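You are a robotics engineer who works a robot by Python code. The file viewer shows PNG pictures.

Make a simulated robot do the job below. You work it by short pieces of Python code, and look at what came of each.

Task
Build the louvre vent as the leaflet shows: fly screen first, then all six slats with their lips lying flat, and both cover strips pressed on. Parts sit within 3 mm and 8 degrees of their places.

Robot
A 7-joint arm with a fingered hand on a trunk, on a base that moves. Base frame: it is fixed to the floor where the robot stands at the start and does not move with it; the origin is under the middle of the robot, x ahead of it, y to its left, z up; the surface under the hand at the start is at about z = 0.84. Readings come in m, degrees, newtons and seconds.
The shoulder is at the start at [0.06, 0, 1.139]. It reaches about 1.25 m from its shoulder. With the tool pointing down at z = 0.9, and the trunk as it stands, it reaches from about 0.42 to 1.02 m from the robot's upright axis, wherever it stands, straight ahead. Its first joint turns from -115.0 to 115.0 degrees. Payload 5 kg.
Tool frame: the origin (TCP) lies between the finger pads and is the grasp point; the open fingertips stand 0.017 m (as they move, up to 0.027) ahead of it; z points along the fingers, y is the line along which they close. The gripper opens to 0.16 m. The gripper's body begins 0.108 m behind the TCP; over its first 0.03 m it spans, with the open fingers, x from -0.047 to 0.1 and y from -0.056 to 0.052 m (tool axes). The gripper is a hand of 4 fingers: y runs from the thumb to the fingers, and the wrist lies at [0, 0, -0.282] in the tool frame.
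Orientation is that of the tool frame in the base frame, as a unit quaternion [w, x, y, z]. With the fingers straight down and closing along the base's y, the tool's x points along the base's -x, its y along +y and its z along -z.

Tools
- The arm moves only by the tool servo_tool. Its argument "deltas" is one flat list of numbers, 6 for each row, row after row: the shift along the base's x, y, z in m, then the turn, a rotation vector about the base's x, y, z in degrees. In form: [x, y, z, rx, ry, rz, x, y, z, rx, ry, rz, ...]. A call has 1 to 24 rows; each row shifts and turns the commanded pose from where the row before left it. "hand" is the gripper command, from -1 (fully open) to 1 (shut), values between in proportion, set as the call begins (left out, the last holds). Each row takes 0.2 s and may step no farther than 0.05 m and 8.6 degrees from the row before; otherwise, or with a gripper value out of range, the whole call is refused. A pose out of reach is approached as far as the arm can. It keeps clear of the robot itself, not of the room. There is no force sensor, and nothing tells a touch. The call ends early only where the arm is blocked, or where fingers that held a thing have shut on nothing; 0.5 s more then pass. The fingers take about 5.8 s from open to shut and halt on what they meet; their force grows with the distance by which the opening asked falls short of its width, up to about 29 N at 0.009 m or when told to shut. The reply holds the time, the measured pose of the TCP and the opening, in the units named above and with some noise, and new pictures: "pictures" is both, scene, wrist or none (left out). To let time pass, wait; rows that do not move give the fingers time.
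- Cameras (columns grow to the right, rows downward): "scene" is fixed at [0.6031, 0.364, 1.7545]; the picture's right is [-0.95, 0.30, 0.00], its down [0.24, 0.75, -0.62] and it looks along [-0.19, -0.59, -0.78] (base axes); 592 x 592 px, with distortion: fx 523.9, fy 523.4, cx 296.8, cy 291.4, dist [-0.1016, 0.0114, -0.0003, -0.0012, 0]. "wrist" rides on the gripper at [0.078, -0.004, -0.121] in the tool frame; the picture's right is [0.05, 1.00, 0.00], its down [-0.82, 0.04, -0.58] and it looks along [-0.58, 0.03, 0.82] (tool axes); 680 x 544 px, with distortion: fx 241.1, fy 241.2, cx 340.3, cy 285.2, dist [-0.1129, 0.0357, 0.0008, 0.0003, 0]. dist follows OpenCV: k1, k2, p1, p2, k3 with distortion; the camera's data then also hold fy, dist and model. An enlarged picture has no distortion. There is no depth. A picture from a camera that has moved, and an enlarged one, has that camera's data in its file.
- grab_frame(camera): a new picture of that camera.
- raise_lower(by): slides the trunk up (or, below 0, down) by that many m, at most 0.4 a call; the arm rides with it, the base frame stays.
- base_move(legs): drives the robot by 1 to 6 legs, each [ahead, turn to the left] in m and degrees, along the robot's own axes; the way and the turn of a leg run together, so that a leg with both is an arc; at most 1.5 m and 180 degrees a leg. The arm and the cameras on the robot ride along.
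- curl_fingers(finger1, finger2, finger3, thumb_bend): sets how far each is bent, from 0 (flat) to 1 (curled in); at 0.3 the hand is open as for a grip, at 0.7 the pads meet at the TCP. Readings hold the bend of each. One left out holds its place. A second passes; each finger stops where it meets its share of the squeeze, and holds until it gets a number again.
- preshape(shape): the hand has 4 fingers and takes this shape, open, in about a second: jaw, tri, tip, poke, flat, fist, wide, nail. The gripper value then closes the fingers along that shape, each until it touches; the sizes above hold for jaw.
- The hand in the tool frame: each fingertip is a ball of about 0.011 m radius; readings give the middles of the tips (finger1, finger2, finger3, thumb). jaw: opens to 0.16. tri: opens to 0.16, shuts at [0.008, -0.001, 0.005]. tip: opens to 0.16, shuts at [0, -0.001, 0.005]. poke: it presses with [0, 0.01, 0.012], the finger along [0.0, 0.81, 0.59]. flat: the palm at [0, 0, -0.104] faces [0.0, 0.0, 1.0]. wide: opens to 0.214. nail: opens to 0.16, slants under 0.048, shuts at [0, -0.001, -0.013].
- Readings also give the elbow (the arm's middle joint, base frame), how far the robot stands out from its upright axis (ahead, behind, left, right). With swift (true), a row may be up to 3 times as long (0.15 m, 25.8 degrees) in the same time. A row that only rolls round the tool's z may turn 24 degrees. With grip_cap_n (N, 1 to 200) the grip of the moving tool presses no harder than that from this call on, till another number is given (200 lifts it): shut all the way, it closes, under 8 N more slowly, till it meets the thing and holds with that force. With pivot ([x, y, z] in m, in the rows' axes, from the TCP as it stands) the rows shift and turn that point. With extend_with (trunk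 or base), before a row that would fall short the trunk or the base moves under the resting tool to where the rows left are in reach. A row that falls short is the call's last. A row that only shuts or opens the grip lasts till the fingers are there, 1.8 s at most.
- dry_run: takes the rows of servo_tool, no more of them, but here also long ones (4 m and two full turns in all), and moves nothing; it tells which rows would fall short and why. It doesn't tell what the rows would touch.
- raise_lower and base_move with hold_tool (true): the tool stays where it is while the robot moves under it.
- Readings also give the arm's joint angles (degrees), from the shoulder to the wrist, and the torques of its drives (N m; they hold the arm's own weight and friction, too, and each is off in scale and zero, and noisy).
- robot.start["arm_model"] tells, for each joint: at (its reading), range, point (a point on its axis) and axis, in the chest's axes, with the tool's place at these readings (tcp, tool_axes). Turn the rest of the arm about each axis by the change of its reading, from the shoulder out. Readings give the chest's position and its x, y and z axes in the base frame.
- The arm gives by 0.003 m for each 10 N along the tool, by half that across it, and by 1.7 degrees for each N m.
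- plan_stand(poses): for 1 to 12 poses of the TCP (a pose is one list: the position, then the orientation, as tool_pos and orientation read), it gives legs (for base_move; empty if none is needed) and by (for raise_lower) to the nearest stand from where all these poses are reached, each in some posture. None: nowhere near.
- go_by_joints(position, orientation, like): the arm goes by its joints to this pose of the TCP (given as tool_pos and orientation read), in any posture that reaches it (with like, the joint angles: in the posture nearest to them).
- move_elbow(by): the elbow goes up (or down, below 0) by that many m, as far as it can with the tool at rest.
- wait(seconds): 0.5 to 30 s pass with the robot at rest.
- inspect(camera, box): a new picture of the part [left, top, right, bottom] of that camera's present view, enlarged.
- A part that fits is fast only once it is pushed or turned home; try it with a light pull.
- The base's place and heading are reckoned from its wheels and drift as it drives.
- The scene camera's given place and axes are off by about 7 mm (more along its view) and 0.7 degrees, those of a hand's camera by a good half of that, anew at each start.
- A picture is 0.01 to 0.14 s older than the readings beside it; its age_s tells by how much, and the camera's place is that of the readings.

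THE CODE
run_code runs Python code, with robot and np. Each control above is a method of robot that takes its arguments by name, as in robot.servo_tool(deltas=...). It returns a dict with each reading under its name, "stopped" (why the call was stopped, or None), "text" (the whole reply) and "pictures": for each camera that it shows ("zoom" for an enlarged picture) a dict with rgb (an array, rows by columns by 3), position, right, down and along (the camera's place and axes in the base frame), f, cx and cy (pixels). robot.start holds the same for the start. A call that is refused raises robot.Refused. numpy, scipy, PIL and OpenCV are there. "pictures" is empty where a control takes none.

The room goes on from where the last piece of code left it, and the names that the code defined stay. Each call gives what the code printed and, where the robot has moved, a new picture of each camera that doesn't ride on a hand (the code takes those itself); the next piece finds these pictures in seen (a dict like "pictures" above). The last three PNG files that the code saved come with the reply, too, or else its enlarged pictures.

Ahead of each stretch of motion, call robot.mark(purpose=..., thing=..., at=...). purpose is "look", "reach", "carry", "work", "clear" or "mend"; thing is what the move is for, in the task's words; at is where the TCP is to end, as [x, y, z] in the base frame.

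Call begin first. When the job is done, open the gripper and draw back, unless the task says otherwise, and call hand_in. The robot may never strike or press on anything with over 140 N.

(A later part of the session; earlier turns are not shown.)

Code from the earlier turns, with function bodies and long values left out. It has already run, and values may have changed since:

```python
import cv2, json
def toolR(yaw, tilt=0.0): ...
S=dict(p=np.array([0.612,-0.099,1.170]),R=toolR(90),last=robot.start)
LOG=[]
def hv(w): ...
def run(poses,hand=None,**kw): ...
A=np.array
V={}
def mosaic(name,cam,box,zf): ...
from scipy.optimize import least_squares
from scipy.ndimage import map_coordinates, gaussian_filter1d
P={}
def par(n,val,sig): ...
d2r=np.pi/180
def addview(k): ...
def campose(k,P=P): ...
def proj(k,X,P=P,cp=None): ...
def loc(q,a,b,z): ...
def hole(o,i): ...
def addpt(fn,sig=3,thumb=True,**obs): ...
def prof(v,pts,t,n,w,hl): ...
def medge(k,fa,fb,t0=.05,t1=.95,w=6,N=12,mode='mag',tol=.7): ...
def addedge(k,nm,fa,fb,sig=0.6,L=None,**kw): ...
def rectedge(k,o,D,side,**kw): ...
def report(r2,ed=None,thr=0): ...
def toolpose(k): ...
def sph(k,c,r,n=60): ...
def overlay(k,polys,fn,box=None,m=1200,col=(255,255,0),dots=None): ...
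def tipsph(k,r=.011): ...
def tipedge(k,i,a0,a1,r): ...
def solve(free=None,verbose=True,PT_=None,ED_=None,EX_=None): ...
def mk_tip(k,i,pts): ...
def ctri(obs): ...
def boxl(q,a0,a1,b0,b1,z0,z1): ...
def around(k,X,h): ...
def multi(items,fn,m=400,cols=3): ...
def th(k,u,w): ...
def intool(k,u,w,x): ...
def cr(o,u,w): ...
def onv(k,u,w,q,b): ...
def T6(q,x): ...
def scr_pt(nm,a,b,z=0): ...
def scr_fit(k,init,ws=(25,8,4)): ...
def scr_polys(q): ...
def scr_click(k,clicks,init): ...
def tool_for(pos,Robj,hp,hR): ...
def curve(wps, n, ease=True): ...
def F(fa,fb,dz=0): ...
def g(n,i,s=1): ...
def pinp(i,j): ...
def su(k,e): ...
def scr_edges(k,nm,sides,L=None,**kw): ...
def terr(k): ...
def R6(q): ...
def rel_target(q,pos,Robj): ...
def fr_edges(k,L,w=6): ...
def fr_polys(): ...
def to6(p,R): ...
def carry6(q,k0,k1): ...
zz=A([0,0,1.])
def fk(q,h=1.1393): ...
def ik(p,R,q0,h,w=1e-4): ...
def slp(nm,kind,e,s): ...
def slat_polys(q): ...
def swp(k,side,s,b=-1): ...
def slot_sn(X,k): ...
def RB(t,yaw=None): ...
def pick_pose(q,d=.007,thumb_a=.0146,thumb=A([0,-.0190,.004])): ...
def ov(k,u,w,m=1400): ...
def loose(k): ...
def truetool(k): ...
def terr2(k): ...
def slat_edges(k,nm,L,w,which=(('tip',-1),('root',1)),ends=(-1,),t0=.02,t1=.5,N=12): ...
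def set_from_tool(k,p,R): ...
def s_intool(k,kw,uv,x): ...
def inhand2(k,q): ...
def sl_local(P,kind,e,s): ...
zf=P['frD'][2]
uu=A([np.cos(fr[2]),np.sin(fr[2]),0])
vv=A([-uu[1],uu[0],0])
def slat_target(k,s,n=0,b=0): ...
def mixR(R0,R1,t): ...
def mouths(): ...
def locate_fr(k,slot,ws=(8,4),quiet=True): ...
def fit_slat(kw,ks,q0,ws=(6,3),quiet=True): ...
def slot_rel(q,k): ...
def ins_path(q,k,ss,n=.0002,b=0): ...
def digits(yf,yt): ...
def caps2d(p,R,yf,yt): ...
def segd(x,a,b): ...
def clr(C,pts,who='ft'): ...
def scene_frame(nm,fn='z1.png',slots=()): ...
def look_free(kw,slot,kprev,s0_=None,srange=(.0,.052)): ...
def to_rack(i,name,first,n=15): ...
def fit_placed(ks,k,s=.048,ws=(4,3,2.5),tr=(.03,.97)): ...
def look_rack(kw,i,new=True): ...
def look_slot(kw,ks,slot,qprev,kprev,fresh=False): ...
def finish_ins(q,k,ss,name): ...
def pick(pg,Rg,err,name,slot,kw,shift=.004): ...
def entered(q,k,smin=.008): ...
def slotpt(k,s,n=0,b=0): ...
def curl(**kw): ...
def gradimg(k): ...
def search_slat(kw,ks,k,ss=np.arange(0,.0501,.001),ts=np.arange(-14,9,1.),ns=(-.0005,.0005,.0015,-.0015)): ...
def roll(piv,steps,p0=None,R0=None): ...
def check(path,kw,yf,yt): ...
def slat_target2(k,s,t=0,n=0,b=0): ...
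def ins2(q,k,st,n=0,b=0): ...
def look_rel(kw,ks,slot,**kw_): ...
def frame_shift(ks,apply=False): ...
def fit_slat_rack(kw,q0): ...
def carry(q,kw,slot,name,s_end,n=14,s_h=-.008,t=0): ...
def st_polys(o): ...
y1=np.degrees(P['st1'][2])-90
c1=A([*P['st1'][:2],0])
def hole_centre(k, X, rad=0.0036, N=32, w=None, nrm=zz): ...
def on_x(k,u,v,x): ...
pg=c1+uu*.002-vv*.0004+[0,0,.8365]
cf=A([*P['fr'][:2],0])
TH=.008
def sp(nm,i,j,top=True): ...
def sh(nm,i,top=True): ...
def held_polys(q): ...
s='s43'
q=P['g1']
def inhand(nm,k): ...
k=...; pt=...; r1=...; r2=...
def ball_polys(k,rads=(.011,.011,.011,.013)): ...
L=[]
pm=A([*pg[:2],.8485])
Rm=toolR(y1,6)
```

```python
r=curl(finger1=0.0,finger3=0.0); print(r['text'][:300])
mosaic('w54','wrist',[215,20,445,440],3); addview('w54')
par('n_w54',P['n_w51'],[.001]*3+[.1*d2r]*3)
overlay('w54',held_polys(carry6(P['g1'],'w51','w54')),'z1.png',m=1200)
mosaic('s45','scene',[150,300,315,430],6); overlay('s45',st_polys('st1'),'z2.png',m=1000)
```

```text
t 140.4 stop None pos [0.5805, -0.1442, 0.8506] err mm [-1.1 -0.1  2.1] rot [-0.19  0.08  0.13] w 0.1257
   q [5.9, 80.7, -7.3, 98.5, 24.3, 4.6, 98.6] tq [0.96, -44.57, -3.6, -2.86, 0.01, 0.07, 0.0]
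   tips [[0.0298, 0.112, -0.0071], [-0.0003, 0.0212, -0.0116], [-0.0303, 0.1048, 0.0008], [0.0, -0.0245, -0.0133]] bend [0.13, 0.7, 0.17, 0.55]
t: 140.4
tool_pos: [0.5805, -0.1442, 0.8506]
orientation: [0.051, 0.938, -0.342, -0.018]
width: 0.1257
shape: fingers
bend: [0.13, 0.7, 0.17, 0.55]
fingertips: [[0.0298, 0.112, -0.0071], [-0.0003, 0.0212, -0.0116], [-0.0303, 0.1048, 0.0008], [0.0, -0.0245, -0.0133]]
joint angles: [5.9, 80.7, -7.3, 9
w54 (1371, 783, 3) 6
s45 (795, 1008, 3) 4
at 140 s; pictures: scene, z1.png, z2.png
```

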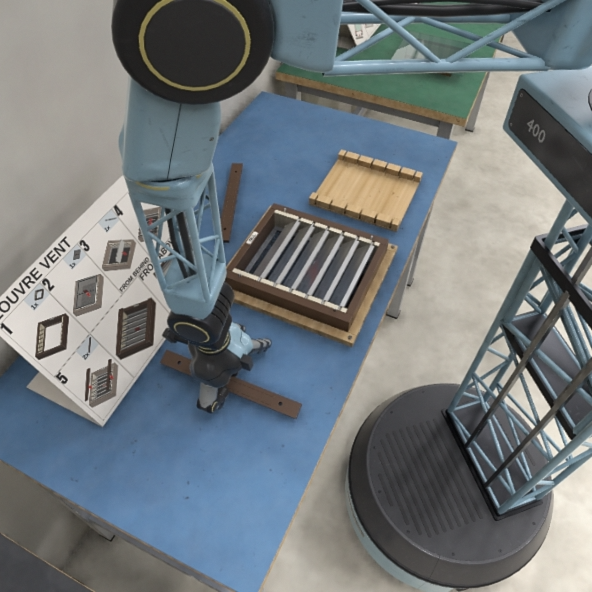

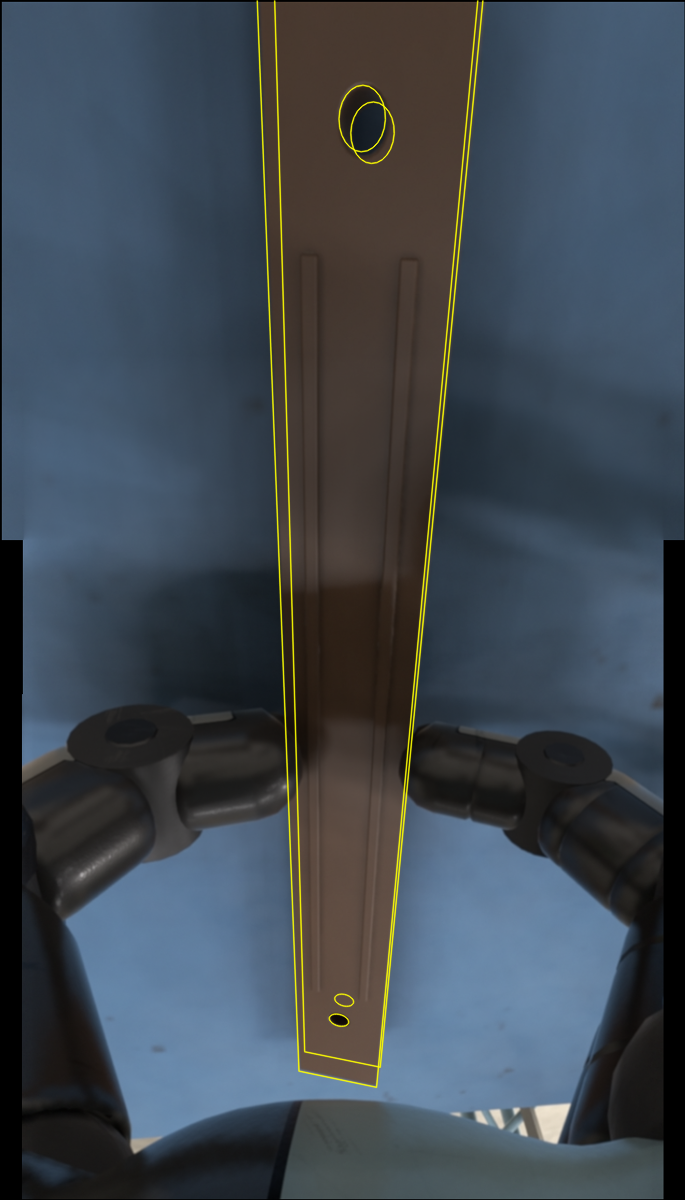

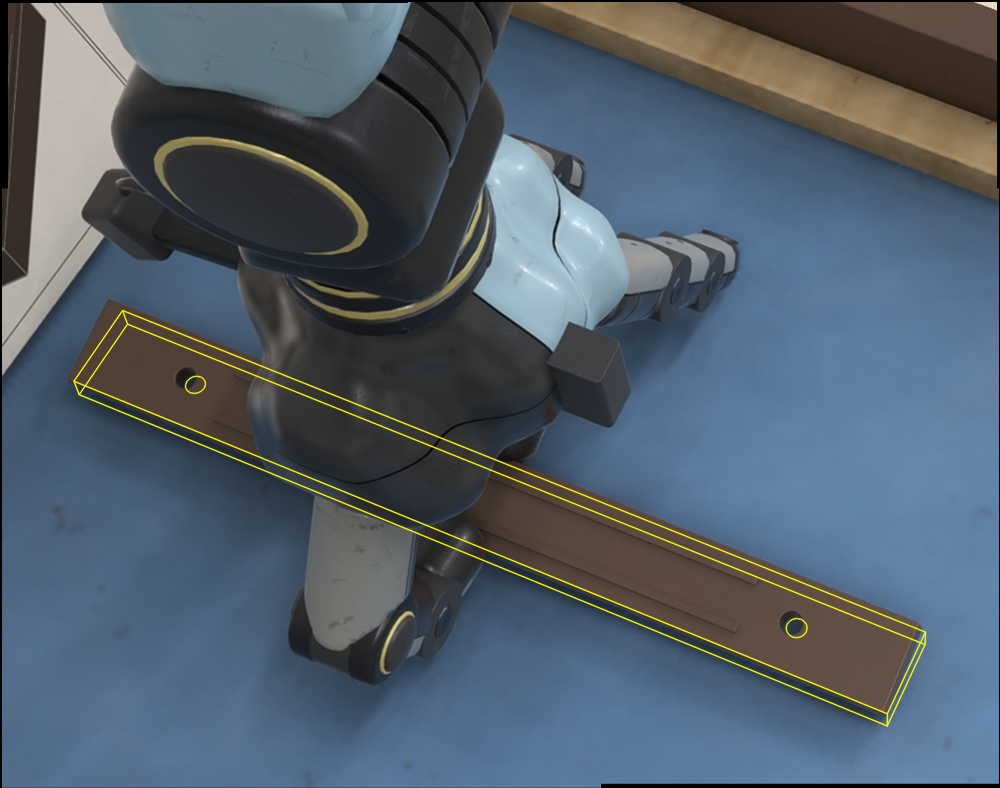

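```python
def strip_target(side,h,roll,du=0,dv=0):
    # h: height of the holes' lower mouths over the rail
    Ro=R6(A([0,0,0,P['fr'][2],roll*d2r,0])); c=loc(P['fr'],du,side*P['pin'][1]+dv,zf+h)
    return c+Ro.apply([0,0,TH/2]),Ro
q=carry6(P['g1'],'w51','w54'); print(q[:3],q[3:]/d2r)
pt_,Rt=rel_target(q,*strip_target(1,.014,-12.5)); print(pt_,Rt.as_matrix().round(3))
robot.mark(purpose='carry',thing='first cover strip',at=[float(x) for x in pt_-[0,0,.011]])
p0=S['p'].copy(); d=(pt_-p0)*[1,1,0]
ps=curve([(p0+d*.03+[0,0,.025],mixR(S['R'],Rt,.15)),(p0+d*.3+[0,0,.07],mixR(S['R'],Rt,.4)),(p0+d*.85+[0,0,.072],mixR(S['R'],Rt,.9)),(pt_,Rt)],16)
for p,R in ps:
    t=p+R.apply([-.03,.105,0.001]); print(round((p-cf)@vv,3),round(p[2],3),'idle',round((t-cf)@uu,3),round((t-cf)@vv,3),round(t[2]-.011,3))
r=run(ps)
mosaic('w55','wrist',[130,20,560,440],3); addview('w55')
par('n_w55',P['n_w51'],[.003]*3+[.3*d2r]*3)
def pin_polys():
    return [[pinp(i,j)(P)+A([rr*np.cos(a),rr*np.sin(a),dz]) for a in np.linspace(0,2*np.pi,25)] for i in(1,-1) for j in(1,-1) for rr,dz in((.0017,0),(.003,-P['pin'][2]))]
overlay('w55',held_polys(carry6(P['g1'],'w51','w55'))[:3]+fr_polys()+pin_polys(),'z1.png',m=1300)
mosaic('s46','scene',[205,225,375,335],6); overlay('s46',[],'z2.png',m=1400)
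```

```text
[ 0.5818 -0.1416  0.8499] [-40.1067 -16.8402  -0.0871]
[ 0.4222 -0.297   0.905 ] [[ 0.75  -0.661 -0.02 ]
 [-0.661 -0.75  -0.021]
 [-0.002  0.029 -1.   ]]
max row 0.0207 0.36
0.331 0.854 idle -0.008 0.226 0.853
0.328 0.867 idle -0.008 0.223 0.865
0.321 0.882 idle -0.009 0.215 0.88
0.307 0.897 idle -0.011 0.202 0.894
0.291 0.91 idle -0.012 0.186 0.906
0.274 0.917 idle -0.014 0.169 0.913
0.257 0.919 idle -0.015 0.152 0.914
0.239 0.919 idle -0.017 0.134 0.914
0.221 0.92 idle -0.019 0.116 0.914
0.201 0.92 idle -0.02 0.096 0.914
0.182 0.92 idle -0.022 0.077 0.913
0.163 0.92 idle -0.024 0.058 0.913
0.146 0.92 idle -0.026 0.041 0.912
0.129 0.915 idle -0.027 0.024 0.907
0.117 0.908 idle -0.028 0.012 0.899
0.112 0.905 idle -0.029 0.007 0.896
t 143.9 stop None pos [0.4219, -0.297, 0.9066] err mm [-0.3  0.   1.6] rot [-0.31  0.38  0.05] w 0.1278
   q [37.1, 73.3, -1.1, 114.9, 6.4, -8.0, 87.5] tq [0.76, -41.76, -0.66, -0.89, -0.01, -0.03, -0.03]
   tips [[0.0299, 0.115, -0.0079], [-0.0003, 0.0212, -0.0116], [-0.0298, 0.105, 0.0006], [0.0, -0.0245, -0.0133]] bend [0.11, 0.7, 0.17, 0.55]
w55 (1383, 1443, 3) 9
s46 (665, 1027, 3) 4
at 144 s; pictures: scene, z1.png, z2.png
```

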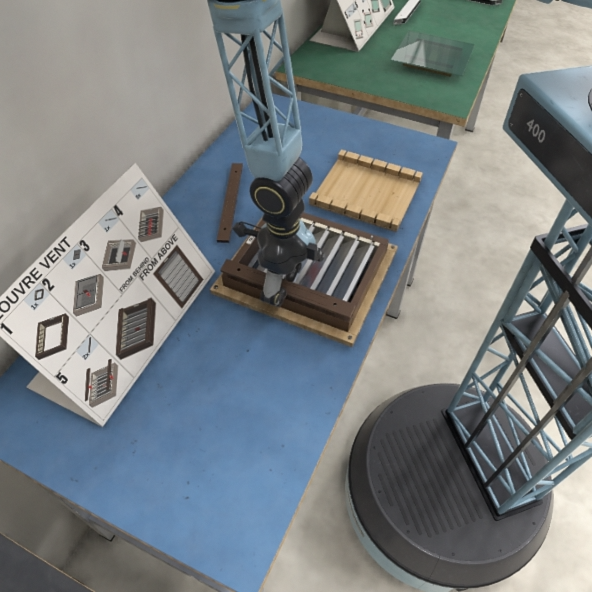

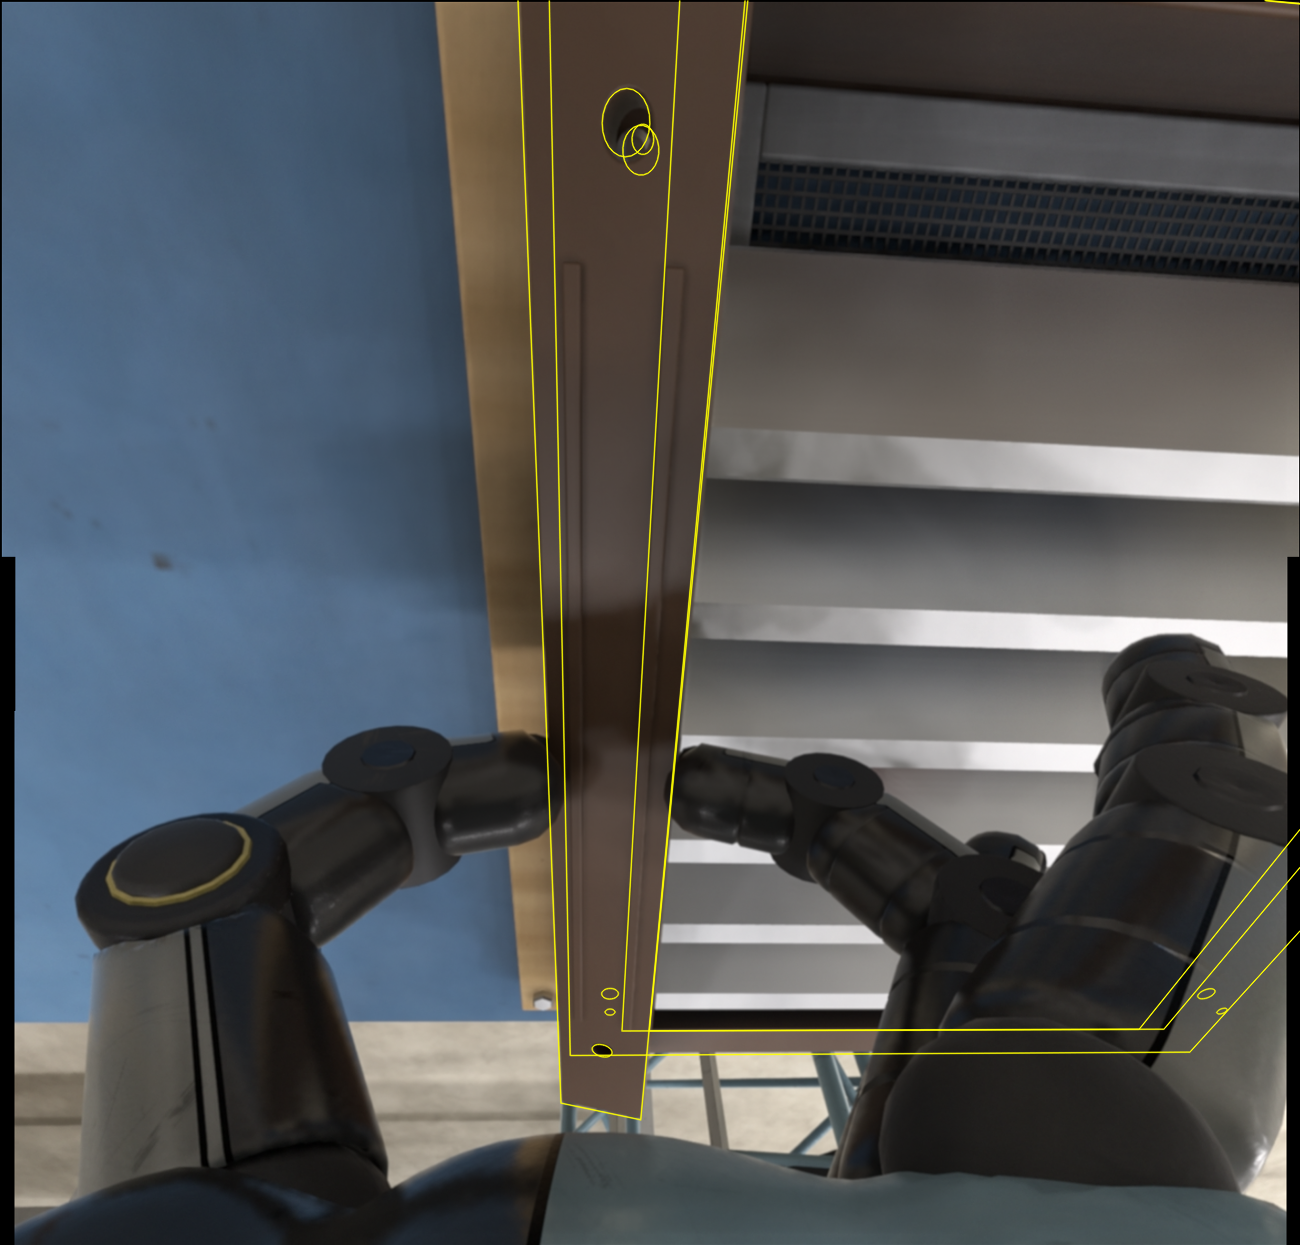

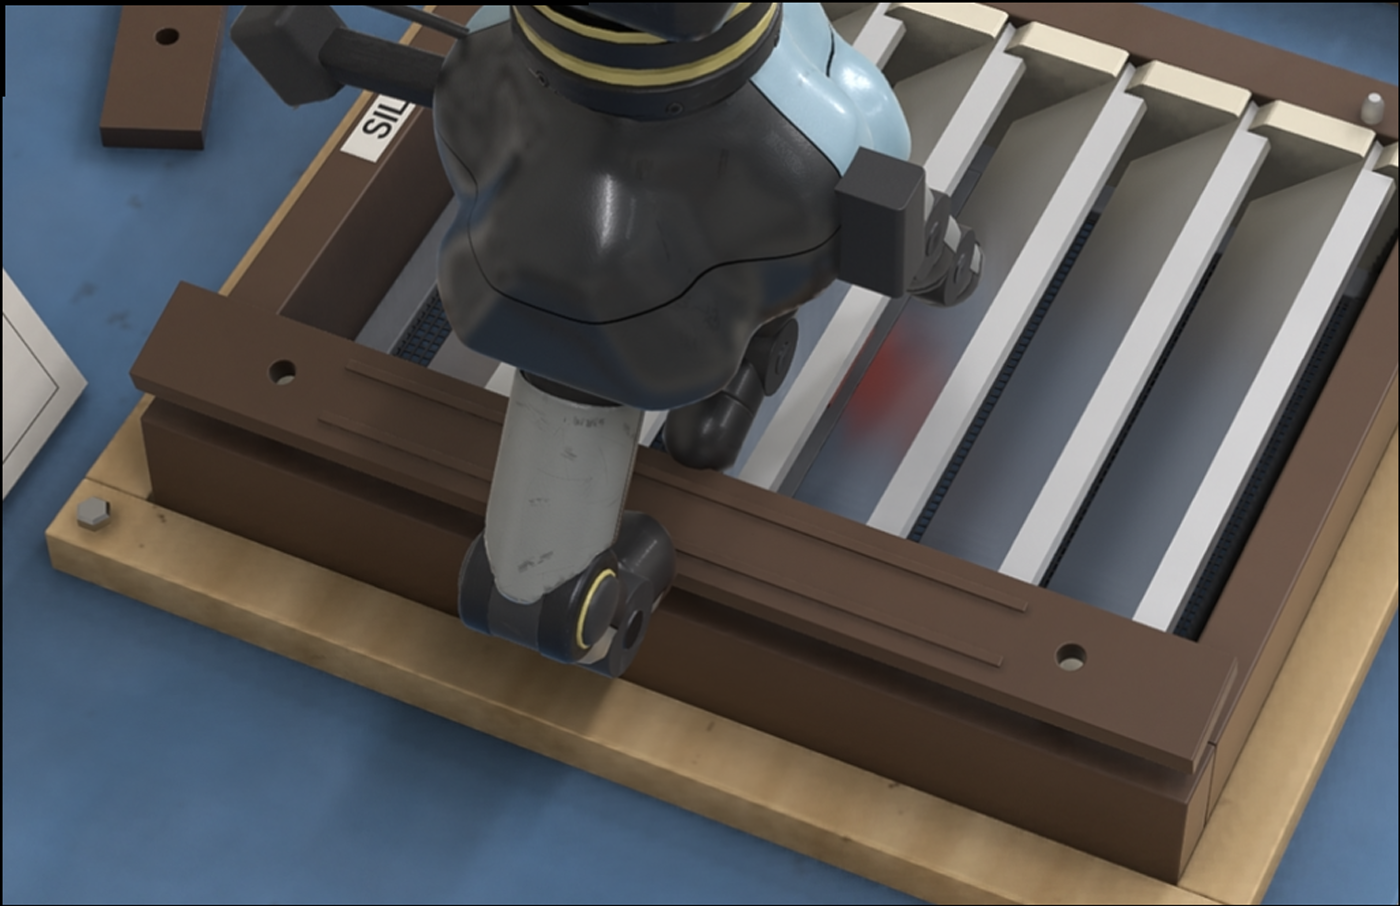

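```python
def hole_c6(k,nm,i,rad=.0035,N=32,wws=(.0018,.0009,.0006)):
    v=V[k]; q=P[nm]; c=A([i*P['stD'][3],0.]); img=v['rgb'].astype(np.float32)
    for ww in wws:
        pts=[]
        for a in np.linspace(0,2*np.pi,N,endpoint=False):
            d=A([np.cos(a),np.sin(a)]); s=np.linspace(rad-ww,rad+ww,41); xy=c+s[:,None]*d
            U=proj(k,T6(q,np.c_[xy,np.full(41,TH/2)])).astype(np.float32)
            I=cv2.remap(img,U[:,0][None],U[:,1][None],cv2.INTER_CUBIC)[0]
            gr=gaussian_filter1d(I[:,0],2,order=1,mode='nearest'); j=np.argmax(gr)
            if 0<j<40 and gr[j]>.15: pts.append(xy[j])
        pts=A(pts); o=least_squares(lambda x:np.r_[(np.linalg.norm(pts-x[:2],axis=1)-x[2])*1e3,(x[2]-.0035)*2e3],[*c,rad],loss='soft_l1',f_scale=.15,x_scale=1e-3); c=o.x[:2]; rad=o.x[2]
    print(k,'hole',i,'r',round(rad*1e3,2),'rms',round(float(o.fun.std()),2),len(pts)); return proj(k,T6(q,A([*c,TH/2])))[0]
def strip_err(nm,side):
    q=P[nm]; B=A([uu,vv,zz])
    for i in (1,-1): print('hole',i,'lower mouth - pin foot (u,v,z) mm',(B@(sh(nm,i,False)(P)-pinp(i,side)(P)+[0,0,P['pin'][2]])*1e3).round(1))
    print('yaw,roll,pitch',((q[3:]-[P['fr'][2],0,0])/d2r).round(2))
k='w55'; s='s46'
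par('g2',carry6(P['g1'],'w51',k),[.01]*3+[.1]*3)
pt0=[(s,sh('g2',1),A(ov(s,283,372.5,1400)),1),(s,sh('g2',-1),A(ov(s,1071.5,657,1400)),1),(s,sp('g2',1,1),A(ov(s,130,374,1400)),1.5),(s,sp('g2',1,-1),A(ov(s,182,281,1400)),1.5)]
solve(['g2'],False,pt0,[],[])
P['g2']=carry6(P['g1'],'w51',k)
for w in (5,3):
    L=[]
    for j in (1,-1): addedge(k,'e%d'%j,sp('g2',-1,j),sp('g2',1,j),L=L,w=w if j>0 else 2.5,N=40,sig=.6 if j>0 else 1.5)
    addedge(k,'end',sp('g2',-1,-1),sp('g2',-1,1),L=L,w=4,N=5,t0=.1,t1=.9)
    rectedge(k,'fr','frD','-u',w=w,N=20,L=L,t0=.52,t1=.86)
    addedge(k,'hi',F(g('frI',0,-1),g('frI',2,-1)),F(g('frI',0,-1),g('frI',2)),w=w,N=20,L=L,t0=.52,t1=.92)
    if w<5: addedge(s,'e-',sp('g2',-1,-1),sp('g2',1,-1),L=L,w=3,N=60)
    pt=pt0+[(k,sh('g2',i),hole_c6(k,'g2',i),1) for i in (1,-1)]
    r1,r2=solve(['g2','n_'+k],False,pt,L,[])
print(np.round(r1,1)); report(r2,L,thr=0); terr2(k); strip_err('g2',1); inhand('g2',k)
mosaic('w56','wrist',[275,15,388,105],6); addview('w56'); P['n_w56']=P['n_w55'].copy()
c=proj('w56',sh('g2',1)(P))[0]; bx=[c[0]-130,c[1]-130,c[0]+130,c[1]+130]
overlay('w56',[],'z1.png',box=bx,m=800); overlay('w56',held_polys(P['g2'])+pin_polys(),'z2.png',box=bx,m=800)
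overlay(s,held_polys(P['g2'])[:3]+fr_polys()+pin_polys(),'z3.png',m=1400)
```

```text
cost 0.1 n 14
w55 hole 1 r 3.68 rms 0.21 32
w55 hole -1 r 3.35 rms 0.15 32
cost 3.2 n 118
w55 hole 1 r 3.67 rms 0.2 32
w55 hole -1 r 3.36 rms 0.14 32
cost 4.0 n 171
[[-0.   0. ]
 [ 0.5  0.2]
 [-0.5 -0.3]
 [-0.2 -0.4]
 [-0.  -0. ]
 [ 0.1 -0. ]]
w55 e1 32 ends 0.1 0.2 mean -0.1
w55 e-1 23 ends 1.7 0.0 mean 0.8
w55 end 5 ends -0.1 0.2 mean 0.0
w55 frfrD-u 18 ends -0.1 0.4 mean 0.3
w55 hi 20 ends -0.2 -0.3 mean -0.3
s46 e- 49 ends 0.2 0.5 mean 0.0
w55 vis-cmd (u,v,z) mm [-0.7  0.   1.2] [-0.3   0.16  0.06] read-cmd [-0.3 -0.2  1.6] cam-cmd [-2.2  0.1  1.9]
hole 1 lower mouth - pin foot (u,v,z) mm [ 0.2 -0.5 14.9]
hole -1 lower mouth - pin foot (u,v,z) mm [-0.2 -0.5 15. ]
yaw,roll,pitch [  0.   -12.88   0.03]
side 1 top [ -0.7 -16.8  -2.4]
side 1 bot [ -0.7 -15.3   5.4]
side -1 top [-0.7 12.7 -8.1]
side -1 bot [-0.7 14.2 -0.3]
axis in tool [ 1.     -0.0005 -0.004 ]
w56 (636, 794, 3) 1
at 144 s; pictures: z1.png, z2.png, z3.png
```

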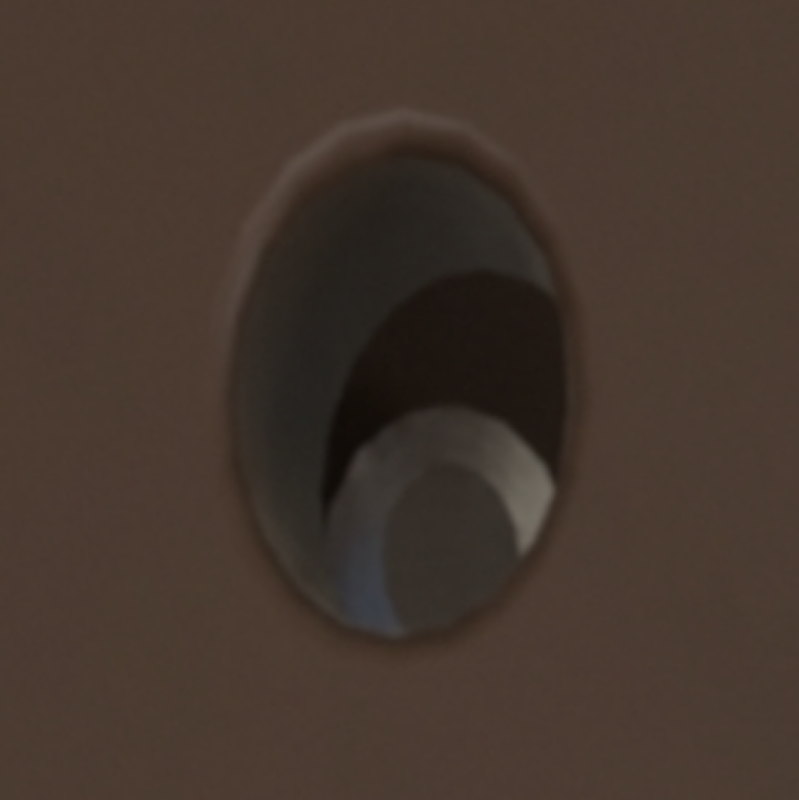

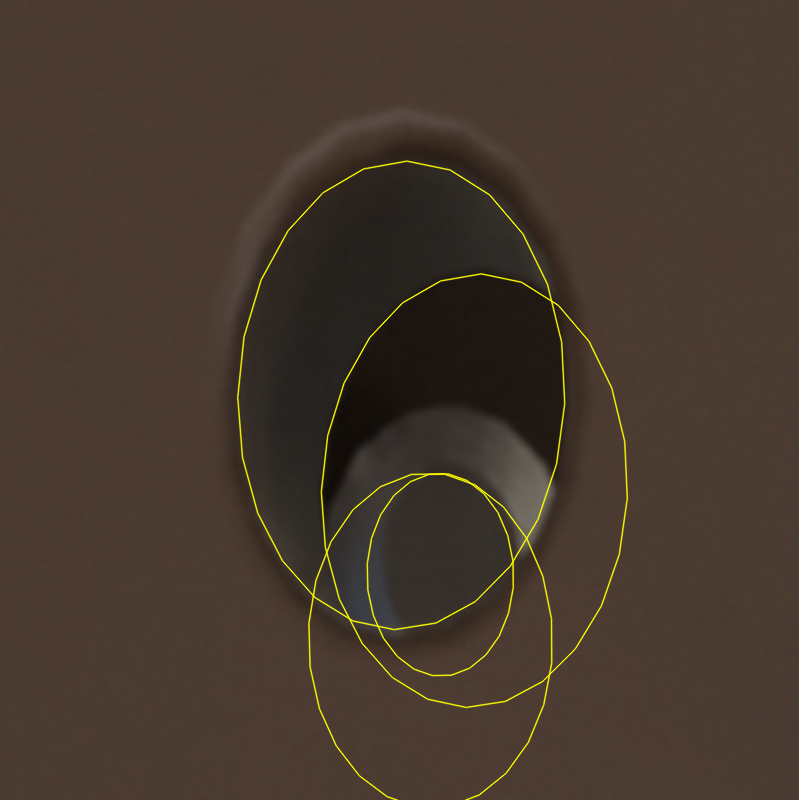

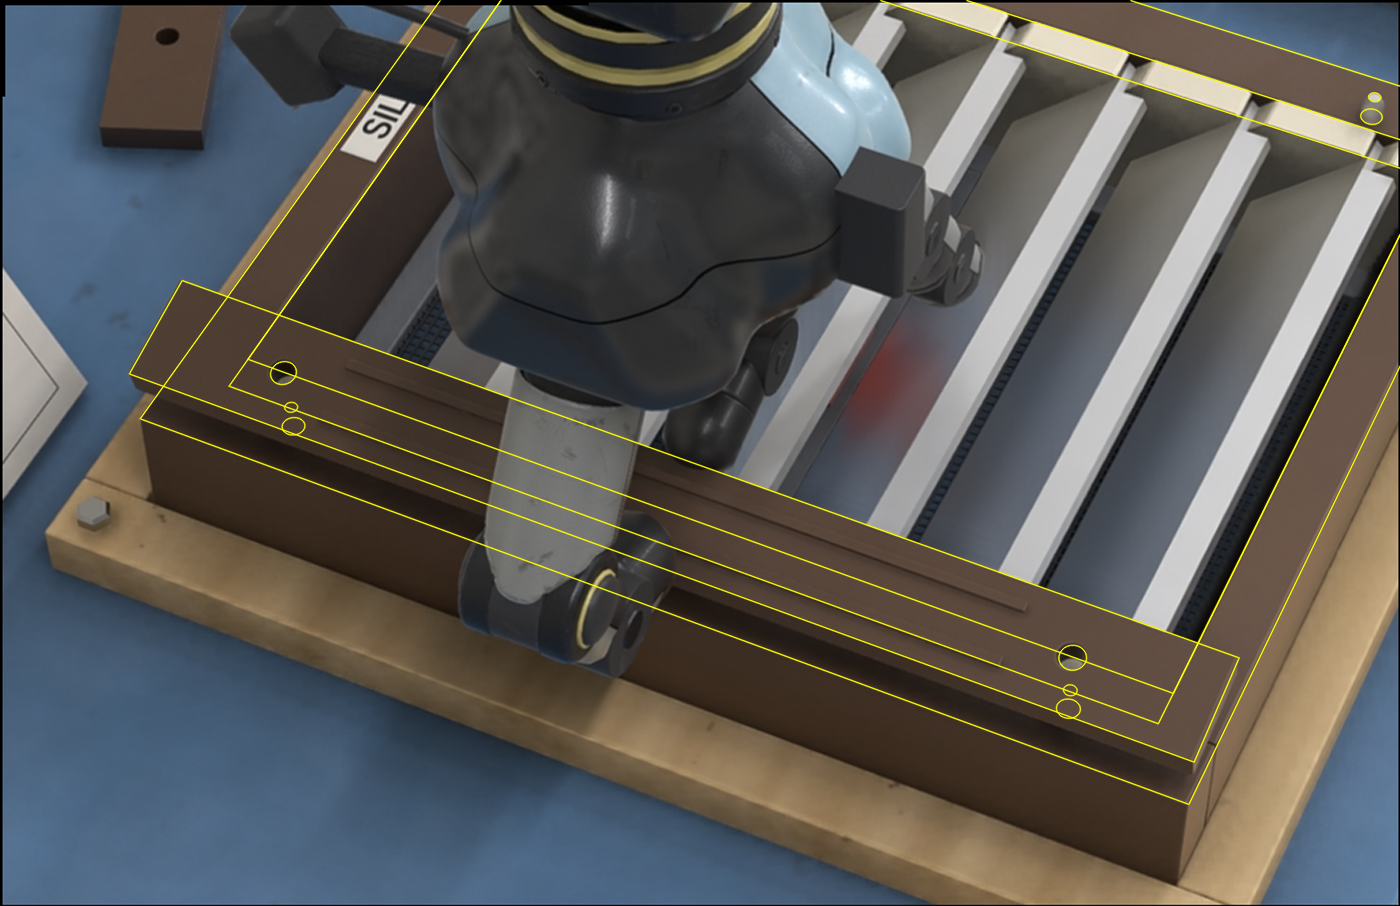

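```python
pd=S['p']+[0,0,-.0122]
r=run(curve([(pd,S['R'])],5))
def refit(k,s,nm,q0,side,ws=(5,3),scene_edges=(-1,),holes=(1,-1)):
    par(nm,q0,[.01]*3+[.1]*3)
    for w in ws:
        L=[]
        for j in (1,-1): addedge(k,'e%d'%j,sp(nm,-1,j),sp(nm,1,j),L=L,w=w if j>0 else 2.5,N=40,sig=.6 if j>0 else 1.5)
        addedge(k,'end',sp(nm,-1,-1),sp(nm,-1,1),L=L,w=4,N=5,t0=.1,t1=.9)
        if side>0:
            rectedge(k,'fr','frD','-u',w=w,N=20,L=L,t0=.52,t1=.86)
            addedge(k,'hi',F(g('frI',0,-1),g('frI',2,-1)),F(g('frI',0,-1),g('frI',2)),w=w,N=20,L=L,t0=.52,t1=.92)
        if w<5:
            for j in scene_edges: addedge(s,'e%d'%j,sp(nm,-1,j),sp(nm,1,j),L=L,w=3,N=60)
        pt=[(kk,sh(nm,i),hole_c6(kk,nm,i),sg) for i in holes for kk,sg in ((k,1),(s,.5))]
        r1,r2=solve([nm,'n_'+k],False,pt,L,[])
    print(np.round(r1,1).tolist()); report(r2,L,thr=1); terr2(k); strip_err(nm,side); inhand(nm,k)
mosaic('w57','wrist',[130,20,560,440],3); par('n_w57',P['n_w55'],[.002]*3+[.2*d2r]*3)
mosaic('s47','scene',[205,225,375,335],6)
refit('w57','s47','g3',carry6(P['g2'],'w55','w57'),1)
overlay('w57',held_polys(P['g3'])[:3]+pin_polys(),'z1.png',m=1200); overlay('s47',[],'z2.png',m=1400)
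```

```text
max row 0.0029 0.0
t 145.1 stop None pos [0.422, -0.2961, 0.8948] err mm [-0.2  0.9  2. ] rot [-0.35  0.27  0.05] w 0.1277
   q [37.1, 74.6, -1.1, 113.8, 6.6, -8.3, 87.4] tq [1.23, -39.94, -0.67, -1.69, 0.02, -0.54, -0.01]
   tips [[0.0299, 0.115, -0.0079], [-0.0003, 0.0212, -0.0116], [-0.0298, 0.105, 0.0006], [0.0, -0.0245, -0.0133]] bend [0.11, 0.7, 0.17, 0.55]
w57 (1383, 1443, 3) 9
s47 (665, 1027, 3) 4
w57 hole 1 r 3.55 rms 0.2 32
s47 hole 1 r 3.55 rms 0.1 32
w57 hole -1 r 3.39 rms 0.15 32
s47 hole -1 r 3.67 rms 0.14 32
cost 1.7 n 122
w57 hole 1 r 3.56 rms 0.18 32
s47 hole 1 r 3.55 rms 0.1 32
w57 hole -1 r 3.36 rms 0.15 32
s47 hole -1 r 3.67 rms 0.15 32
cost 2.5 n 173
[[0.0, -0.0], [0.0, 0.1], [0.2, 0.0], [-0.1, 0.1]]
w57 e-1 25 ends 1.3 -0.2 mean 0.7
w57 vis-cmd (u,v,z) mm [-0.1  0.2  2.3] [-0.24  0.22 -0.07] read-cmd [-0.8  0.5  2. ] cam-cmd [-0.5 -0.5  2.4]
hole 1 lower mouth - pin foot (u,v,z) mm [ 1.  -0.7  4. ]
hole -1 lower mouth - pin foot (u,v,z) mm [ 0.6 -0.1  4.4]
yaw,roll,pitch [ -0.15 -12.55   0.09]
side 1 top [ -0.5 -16.7  -2.9]
side 1 bot [ -0.5 -15.2   5. ]
side -1 top [-0.6 12.8 -8.4]
side -1 bot [-0.5 14.3 -0.6]
axis in tool [ 1.     -0.0001 -0.0039]
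at 145 s; pictures: scene, z1.png, z2.png
```

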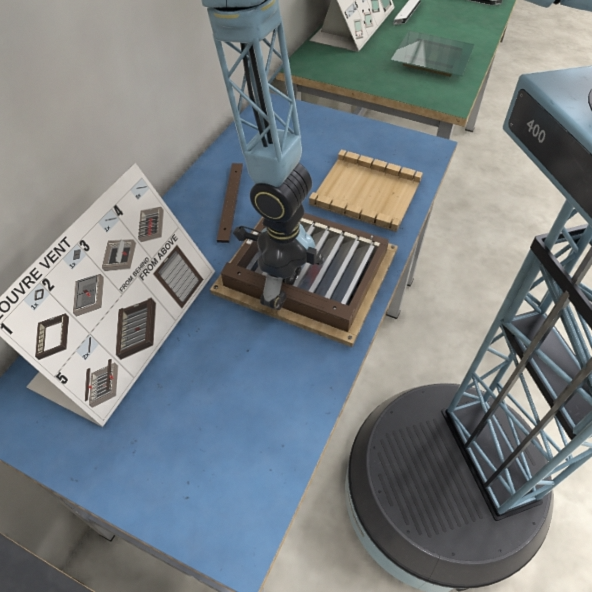

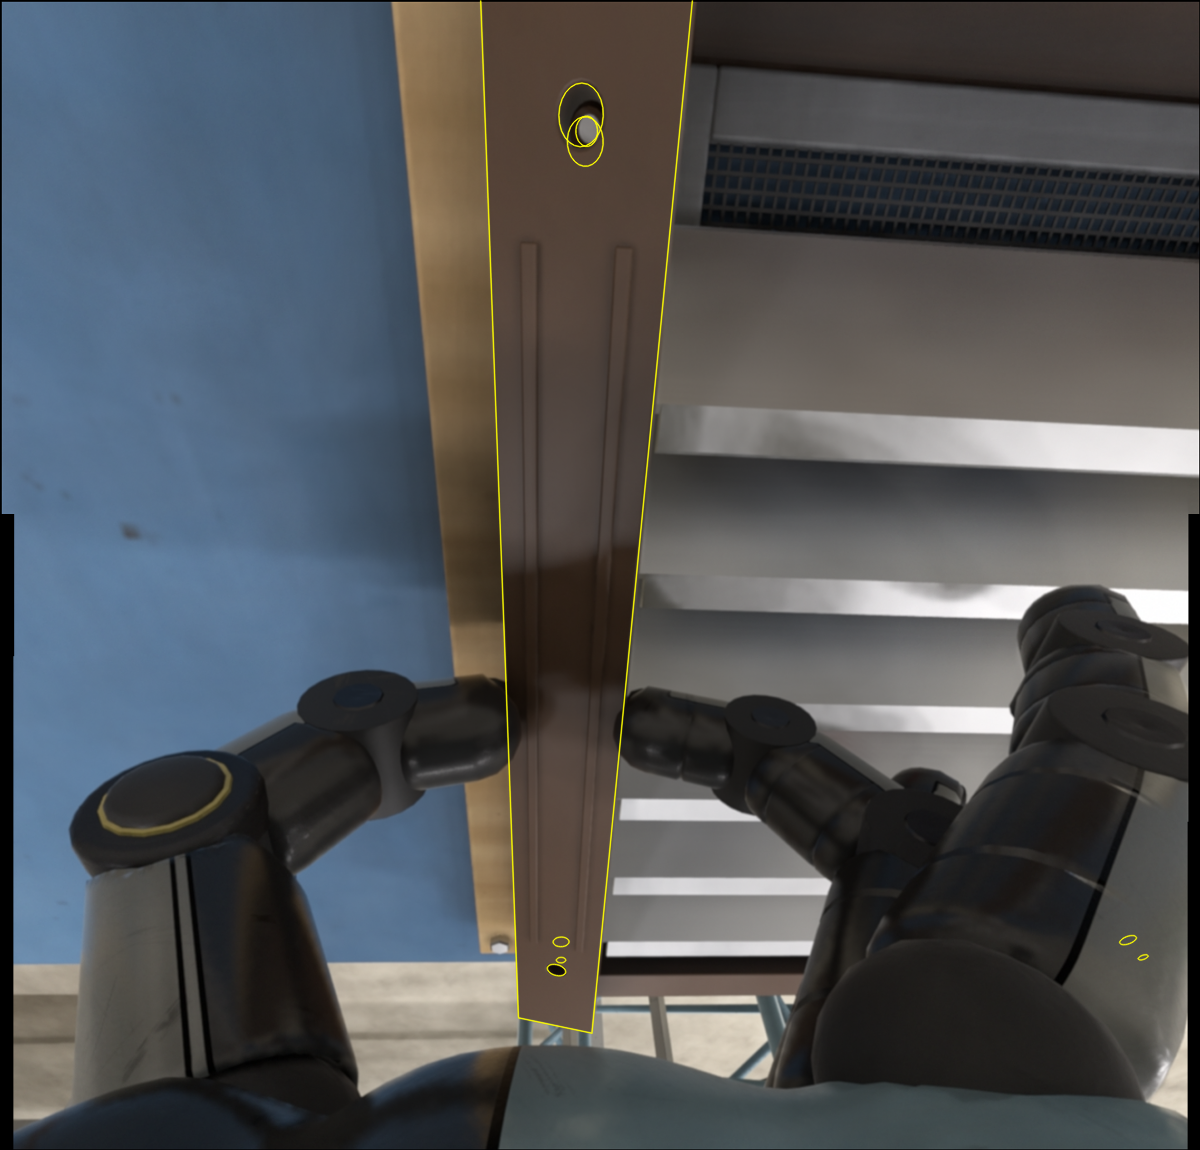

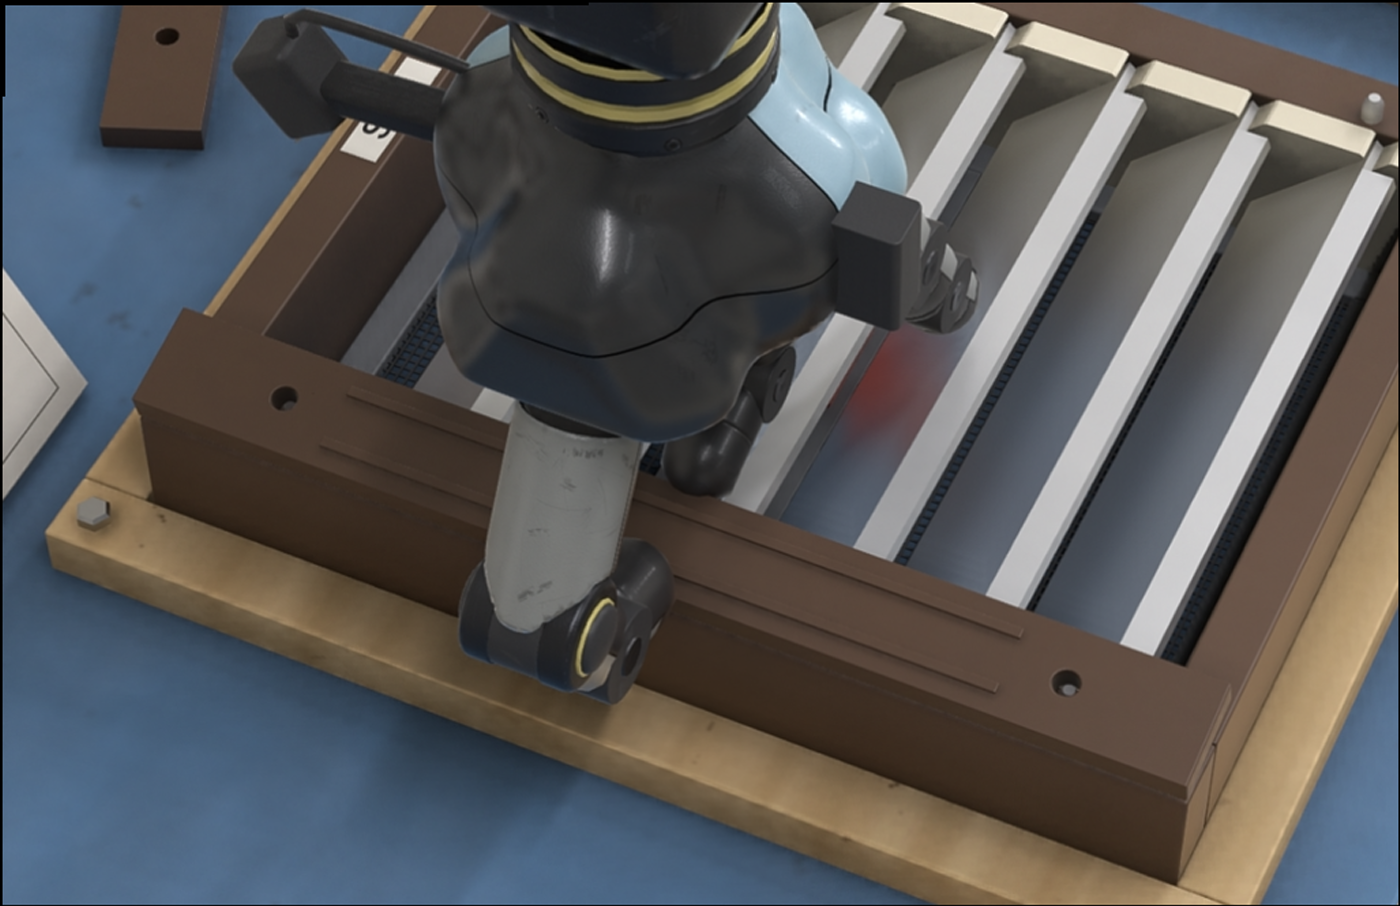

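```python
pd=S['p']+[0,0,-.002]-uu*.0007
r=run([(pd,S['R'])])
robot.mark(purpose='clear',thing='first cover strip',at=[float(x) for x in pd+[0,0,.02]])
r=run([(pd+[0,0,.0002],S['R'])],hand=hv(.040)); print(r['shape'])
if r['shape']!='nail':
    r=run([(pd+[0,0,h],S['R']) for h in (.005,.015,.025)])
else:
    r=run([(S['p'],S['R'])])
mosaic('w58','wrist',[130,20,560,440],3); par('n_w58',P['n_w57'],[.002]*3+[.2*d2r]*3)
mosaic('s48','scene',[205,225,375,335],6)
overlay('w58',[],'z1.png',m=1200); overlay('s48',[],'z2.png',m=1400)
```

```text
t 145.8 stop None pos [0.4218, -0.2957, 0.894] err mm [0.1 0.9 3.2] rot [-0.33  0.02 -0.1 ] w 0.131
   q [37.3, 74.7, -0.9, 113.7, 6.5, -8.4, 87.4] tq [1.53, -38.44, -0.95, -0.17, 0.1, 0.01, -0.04]
   tips [[0.0297, 0.1174, -0.0105], [-0.0003, 0.0212, -0.0116], [-0.0298, 0.105, 0.0006], [0.0003, -0.0245, -0.0137]] bend [0.08, 0.7, 0.17, 0.55]
t 147.4 stop None pos [0.4208, -0.2965, 0.8923] err mm [-0.9  0.1  1.3] rot [-0.33  0.02  0.16] w 0.0396
   q [37.1, 74.9, -1.1, 113.6, 6.6, -8.4, 87.4] tq [0.93, -41.32, -1.25, -0.3, 0.04, -0.09, 0.01]
   tips [[0.0302, 0.1218, -0.0114], [0.0004, 0.0314, -0.0114], [-0.03, 0.1244, -0.0141], [0.0003, -0.0331, -0.0141]] bend [0.03, 0.64, 0.02, 0.5]
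nail
t 147.7 stop None pos [0.4209, -0.2965, 0.8923] err mm [-0.8  0.1  1.3] rot [-0.33  0.02  0.16] w 0.0396
   q [37.1, 74.9, -1.1, 113.6, 6.6, -8.4, 87.4] tq [0.94, -41.51, -1.04, -0.35, 0.07, 0.05, 0.05]
   tips [[0.0298, 0.1238, -0.0144], [0.0004, 0.0314, -0.0114], [-0.03, 0.1244, -0.0141], [0.0003, -0.0331, -0.0141]] bend [0.02, 0.64, 0.02, 0.5]
w58 (1383, 1443, 3) 9
s48 (665, 1027, 3) 4
at 148 s; pictures: scene, z1.png, z2.png
```

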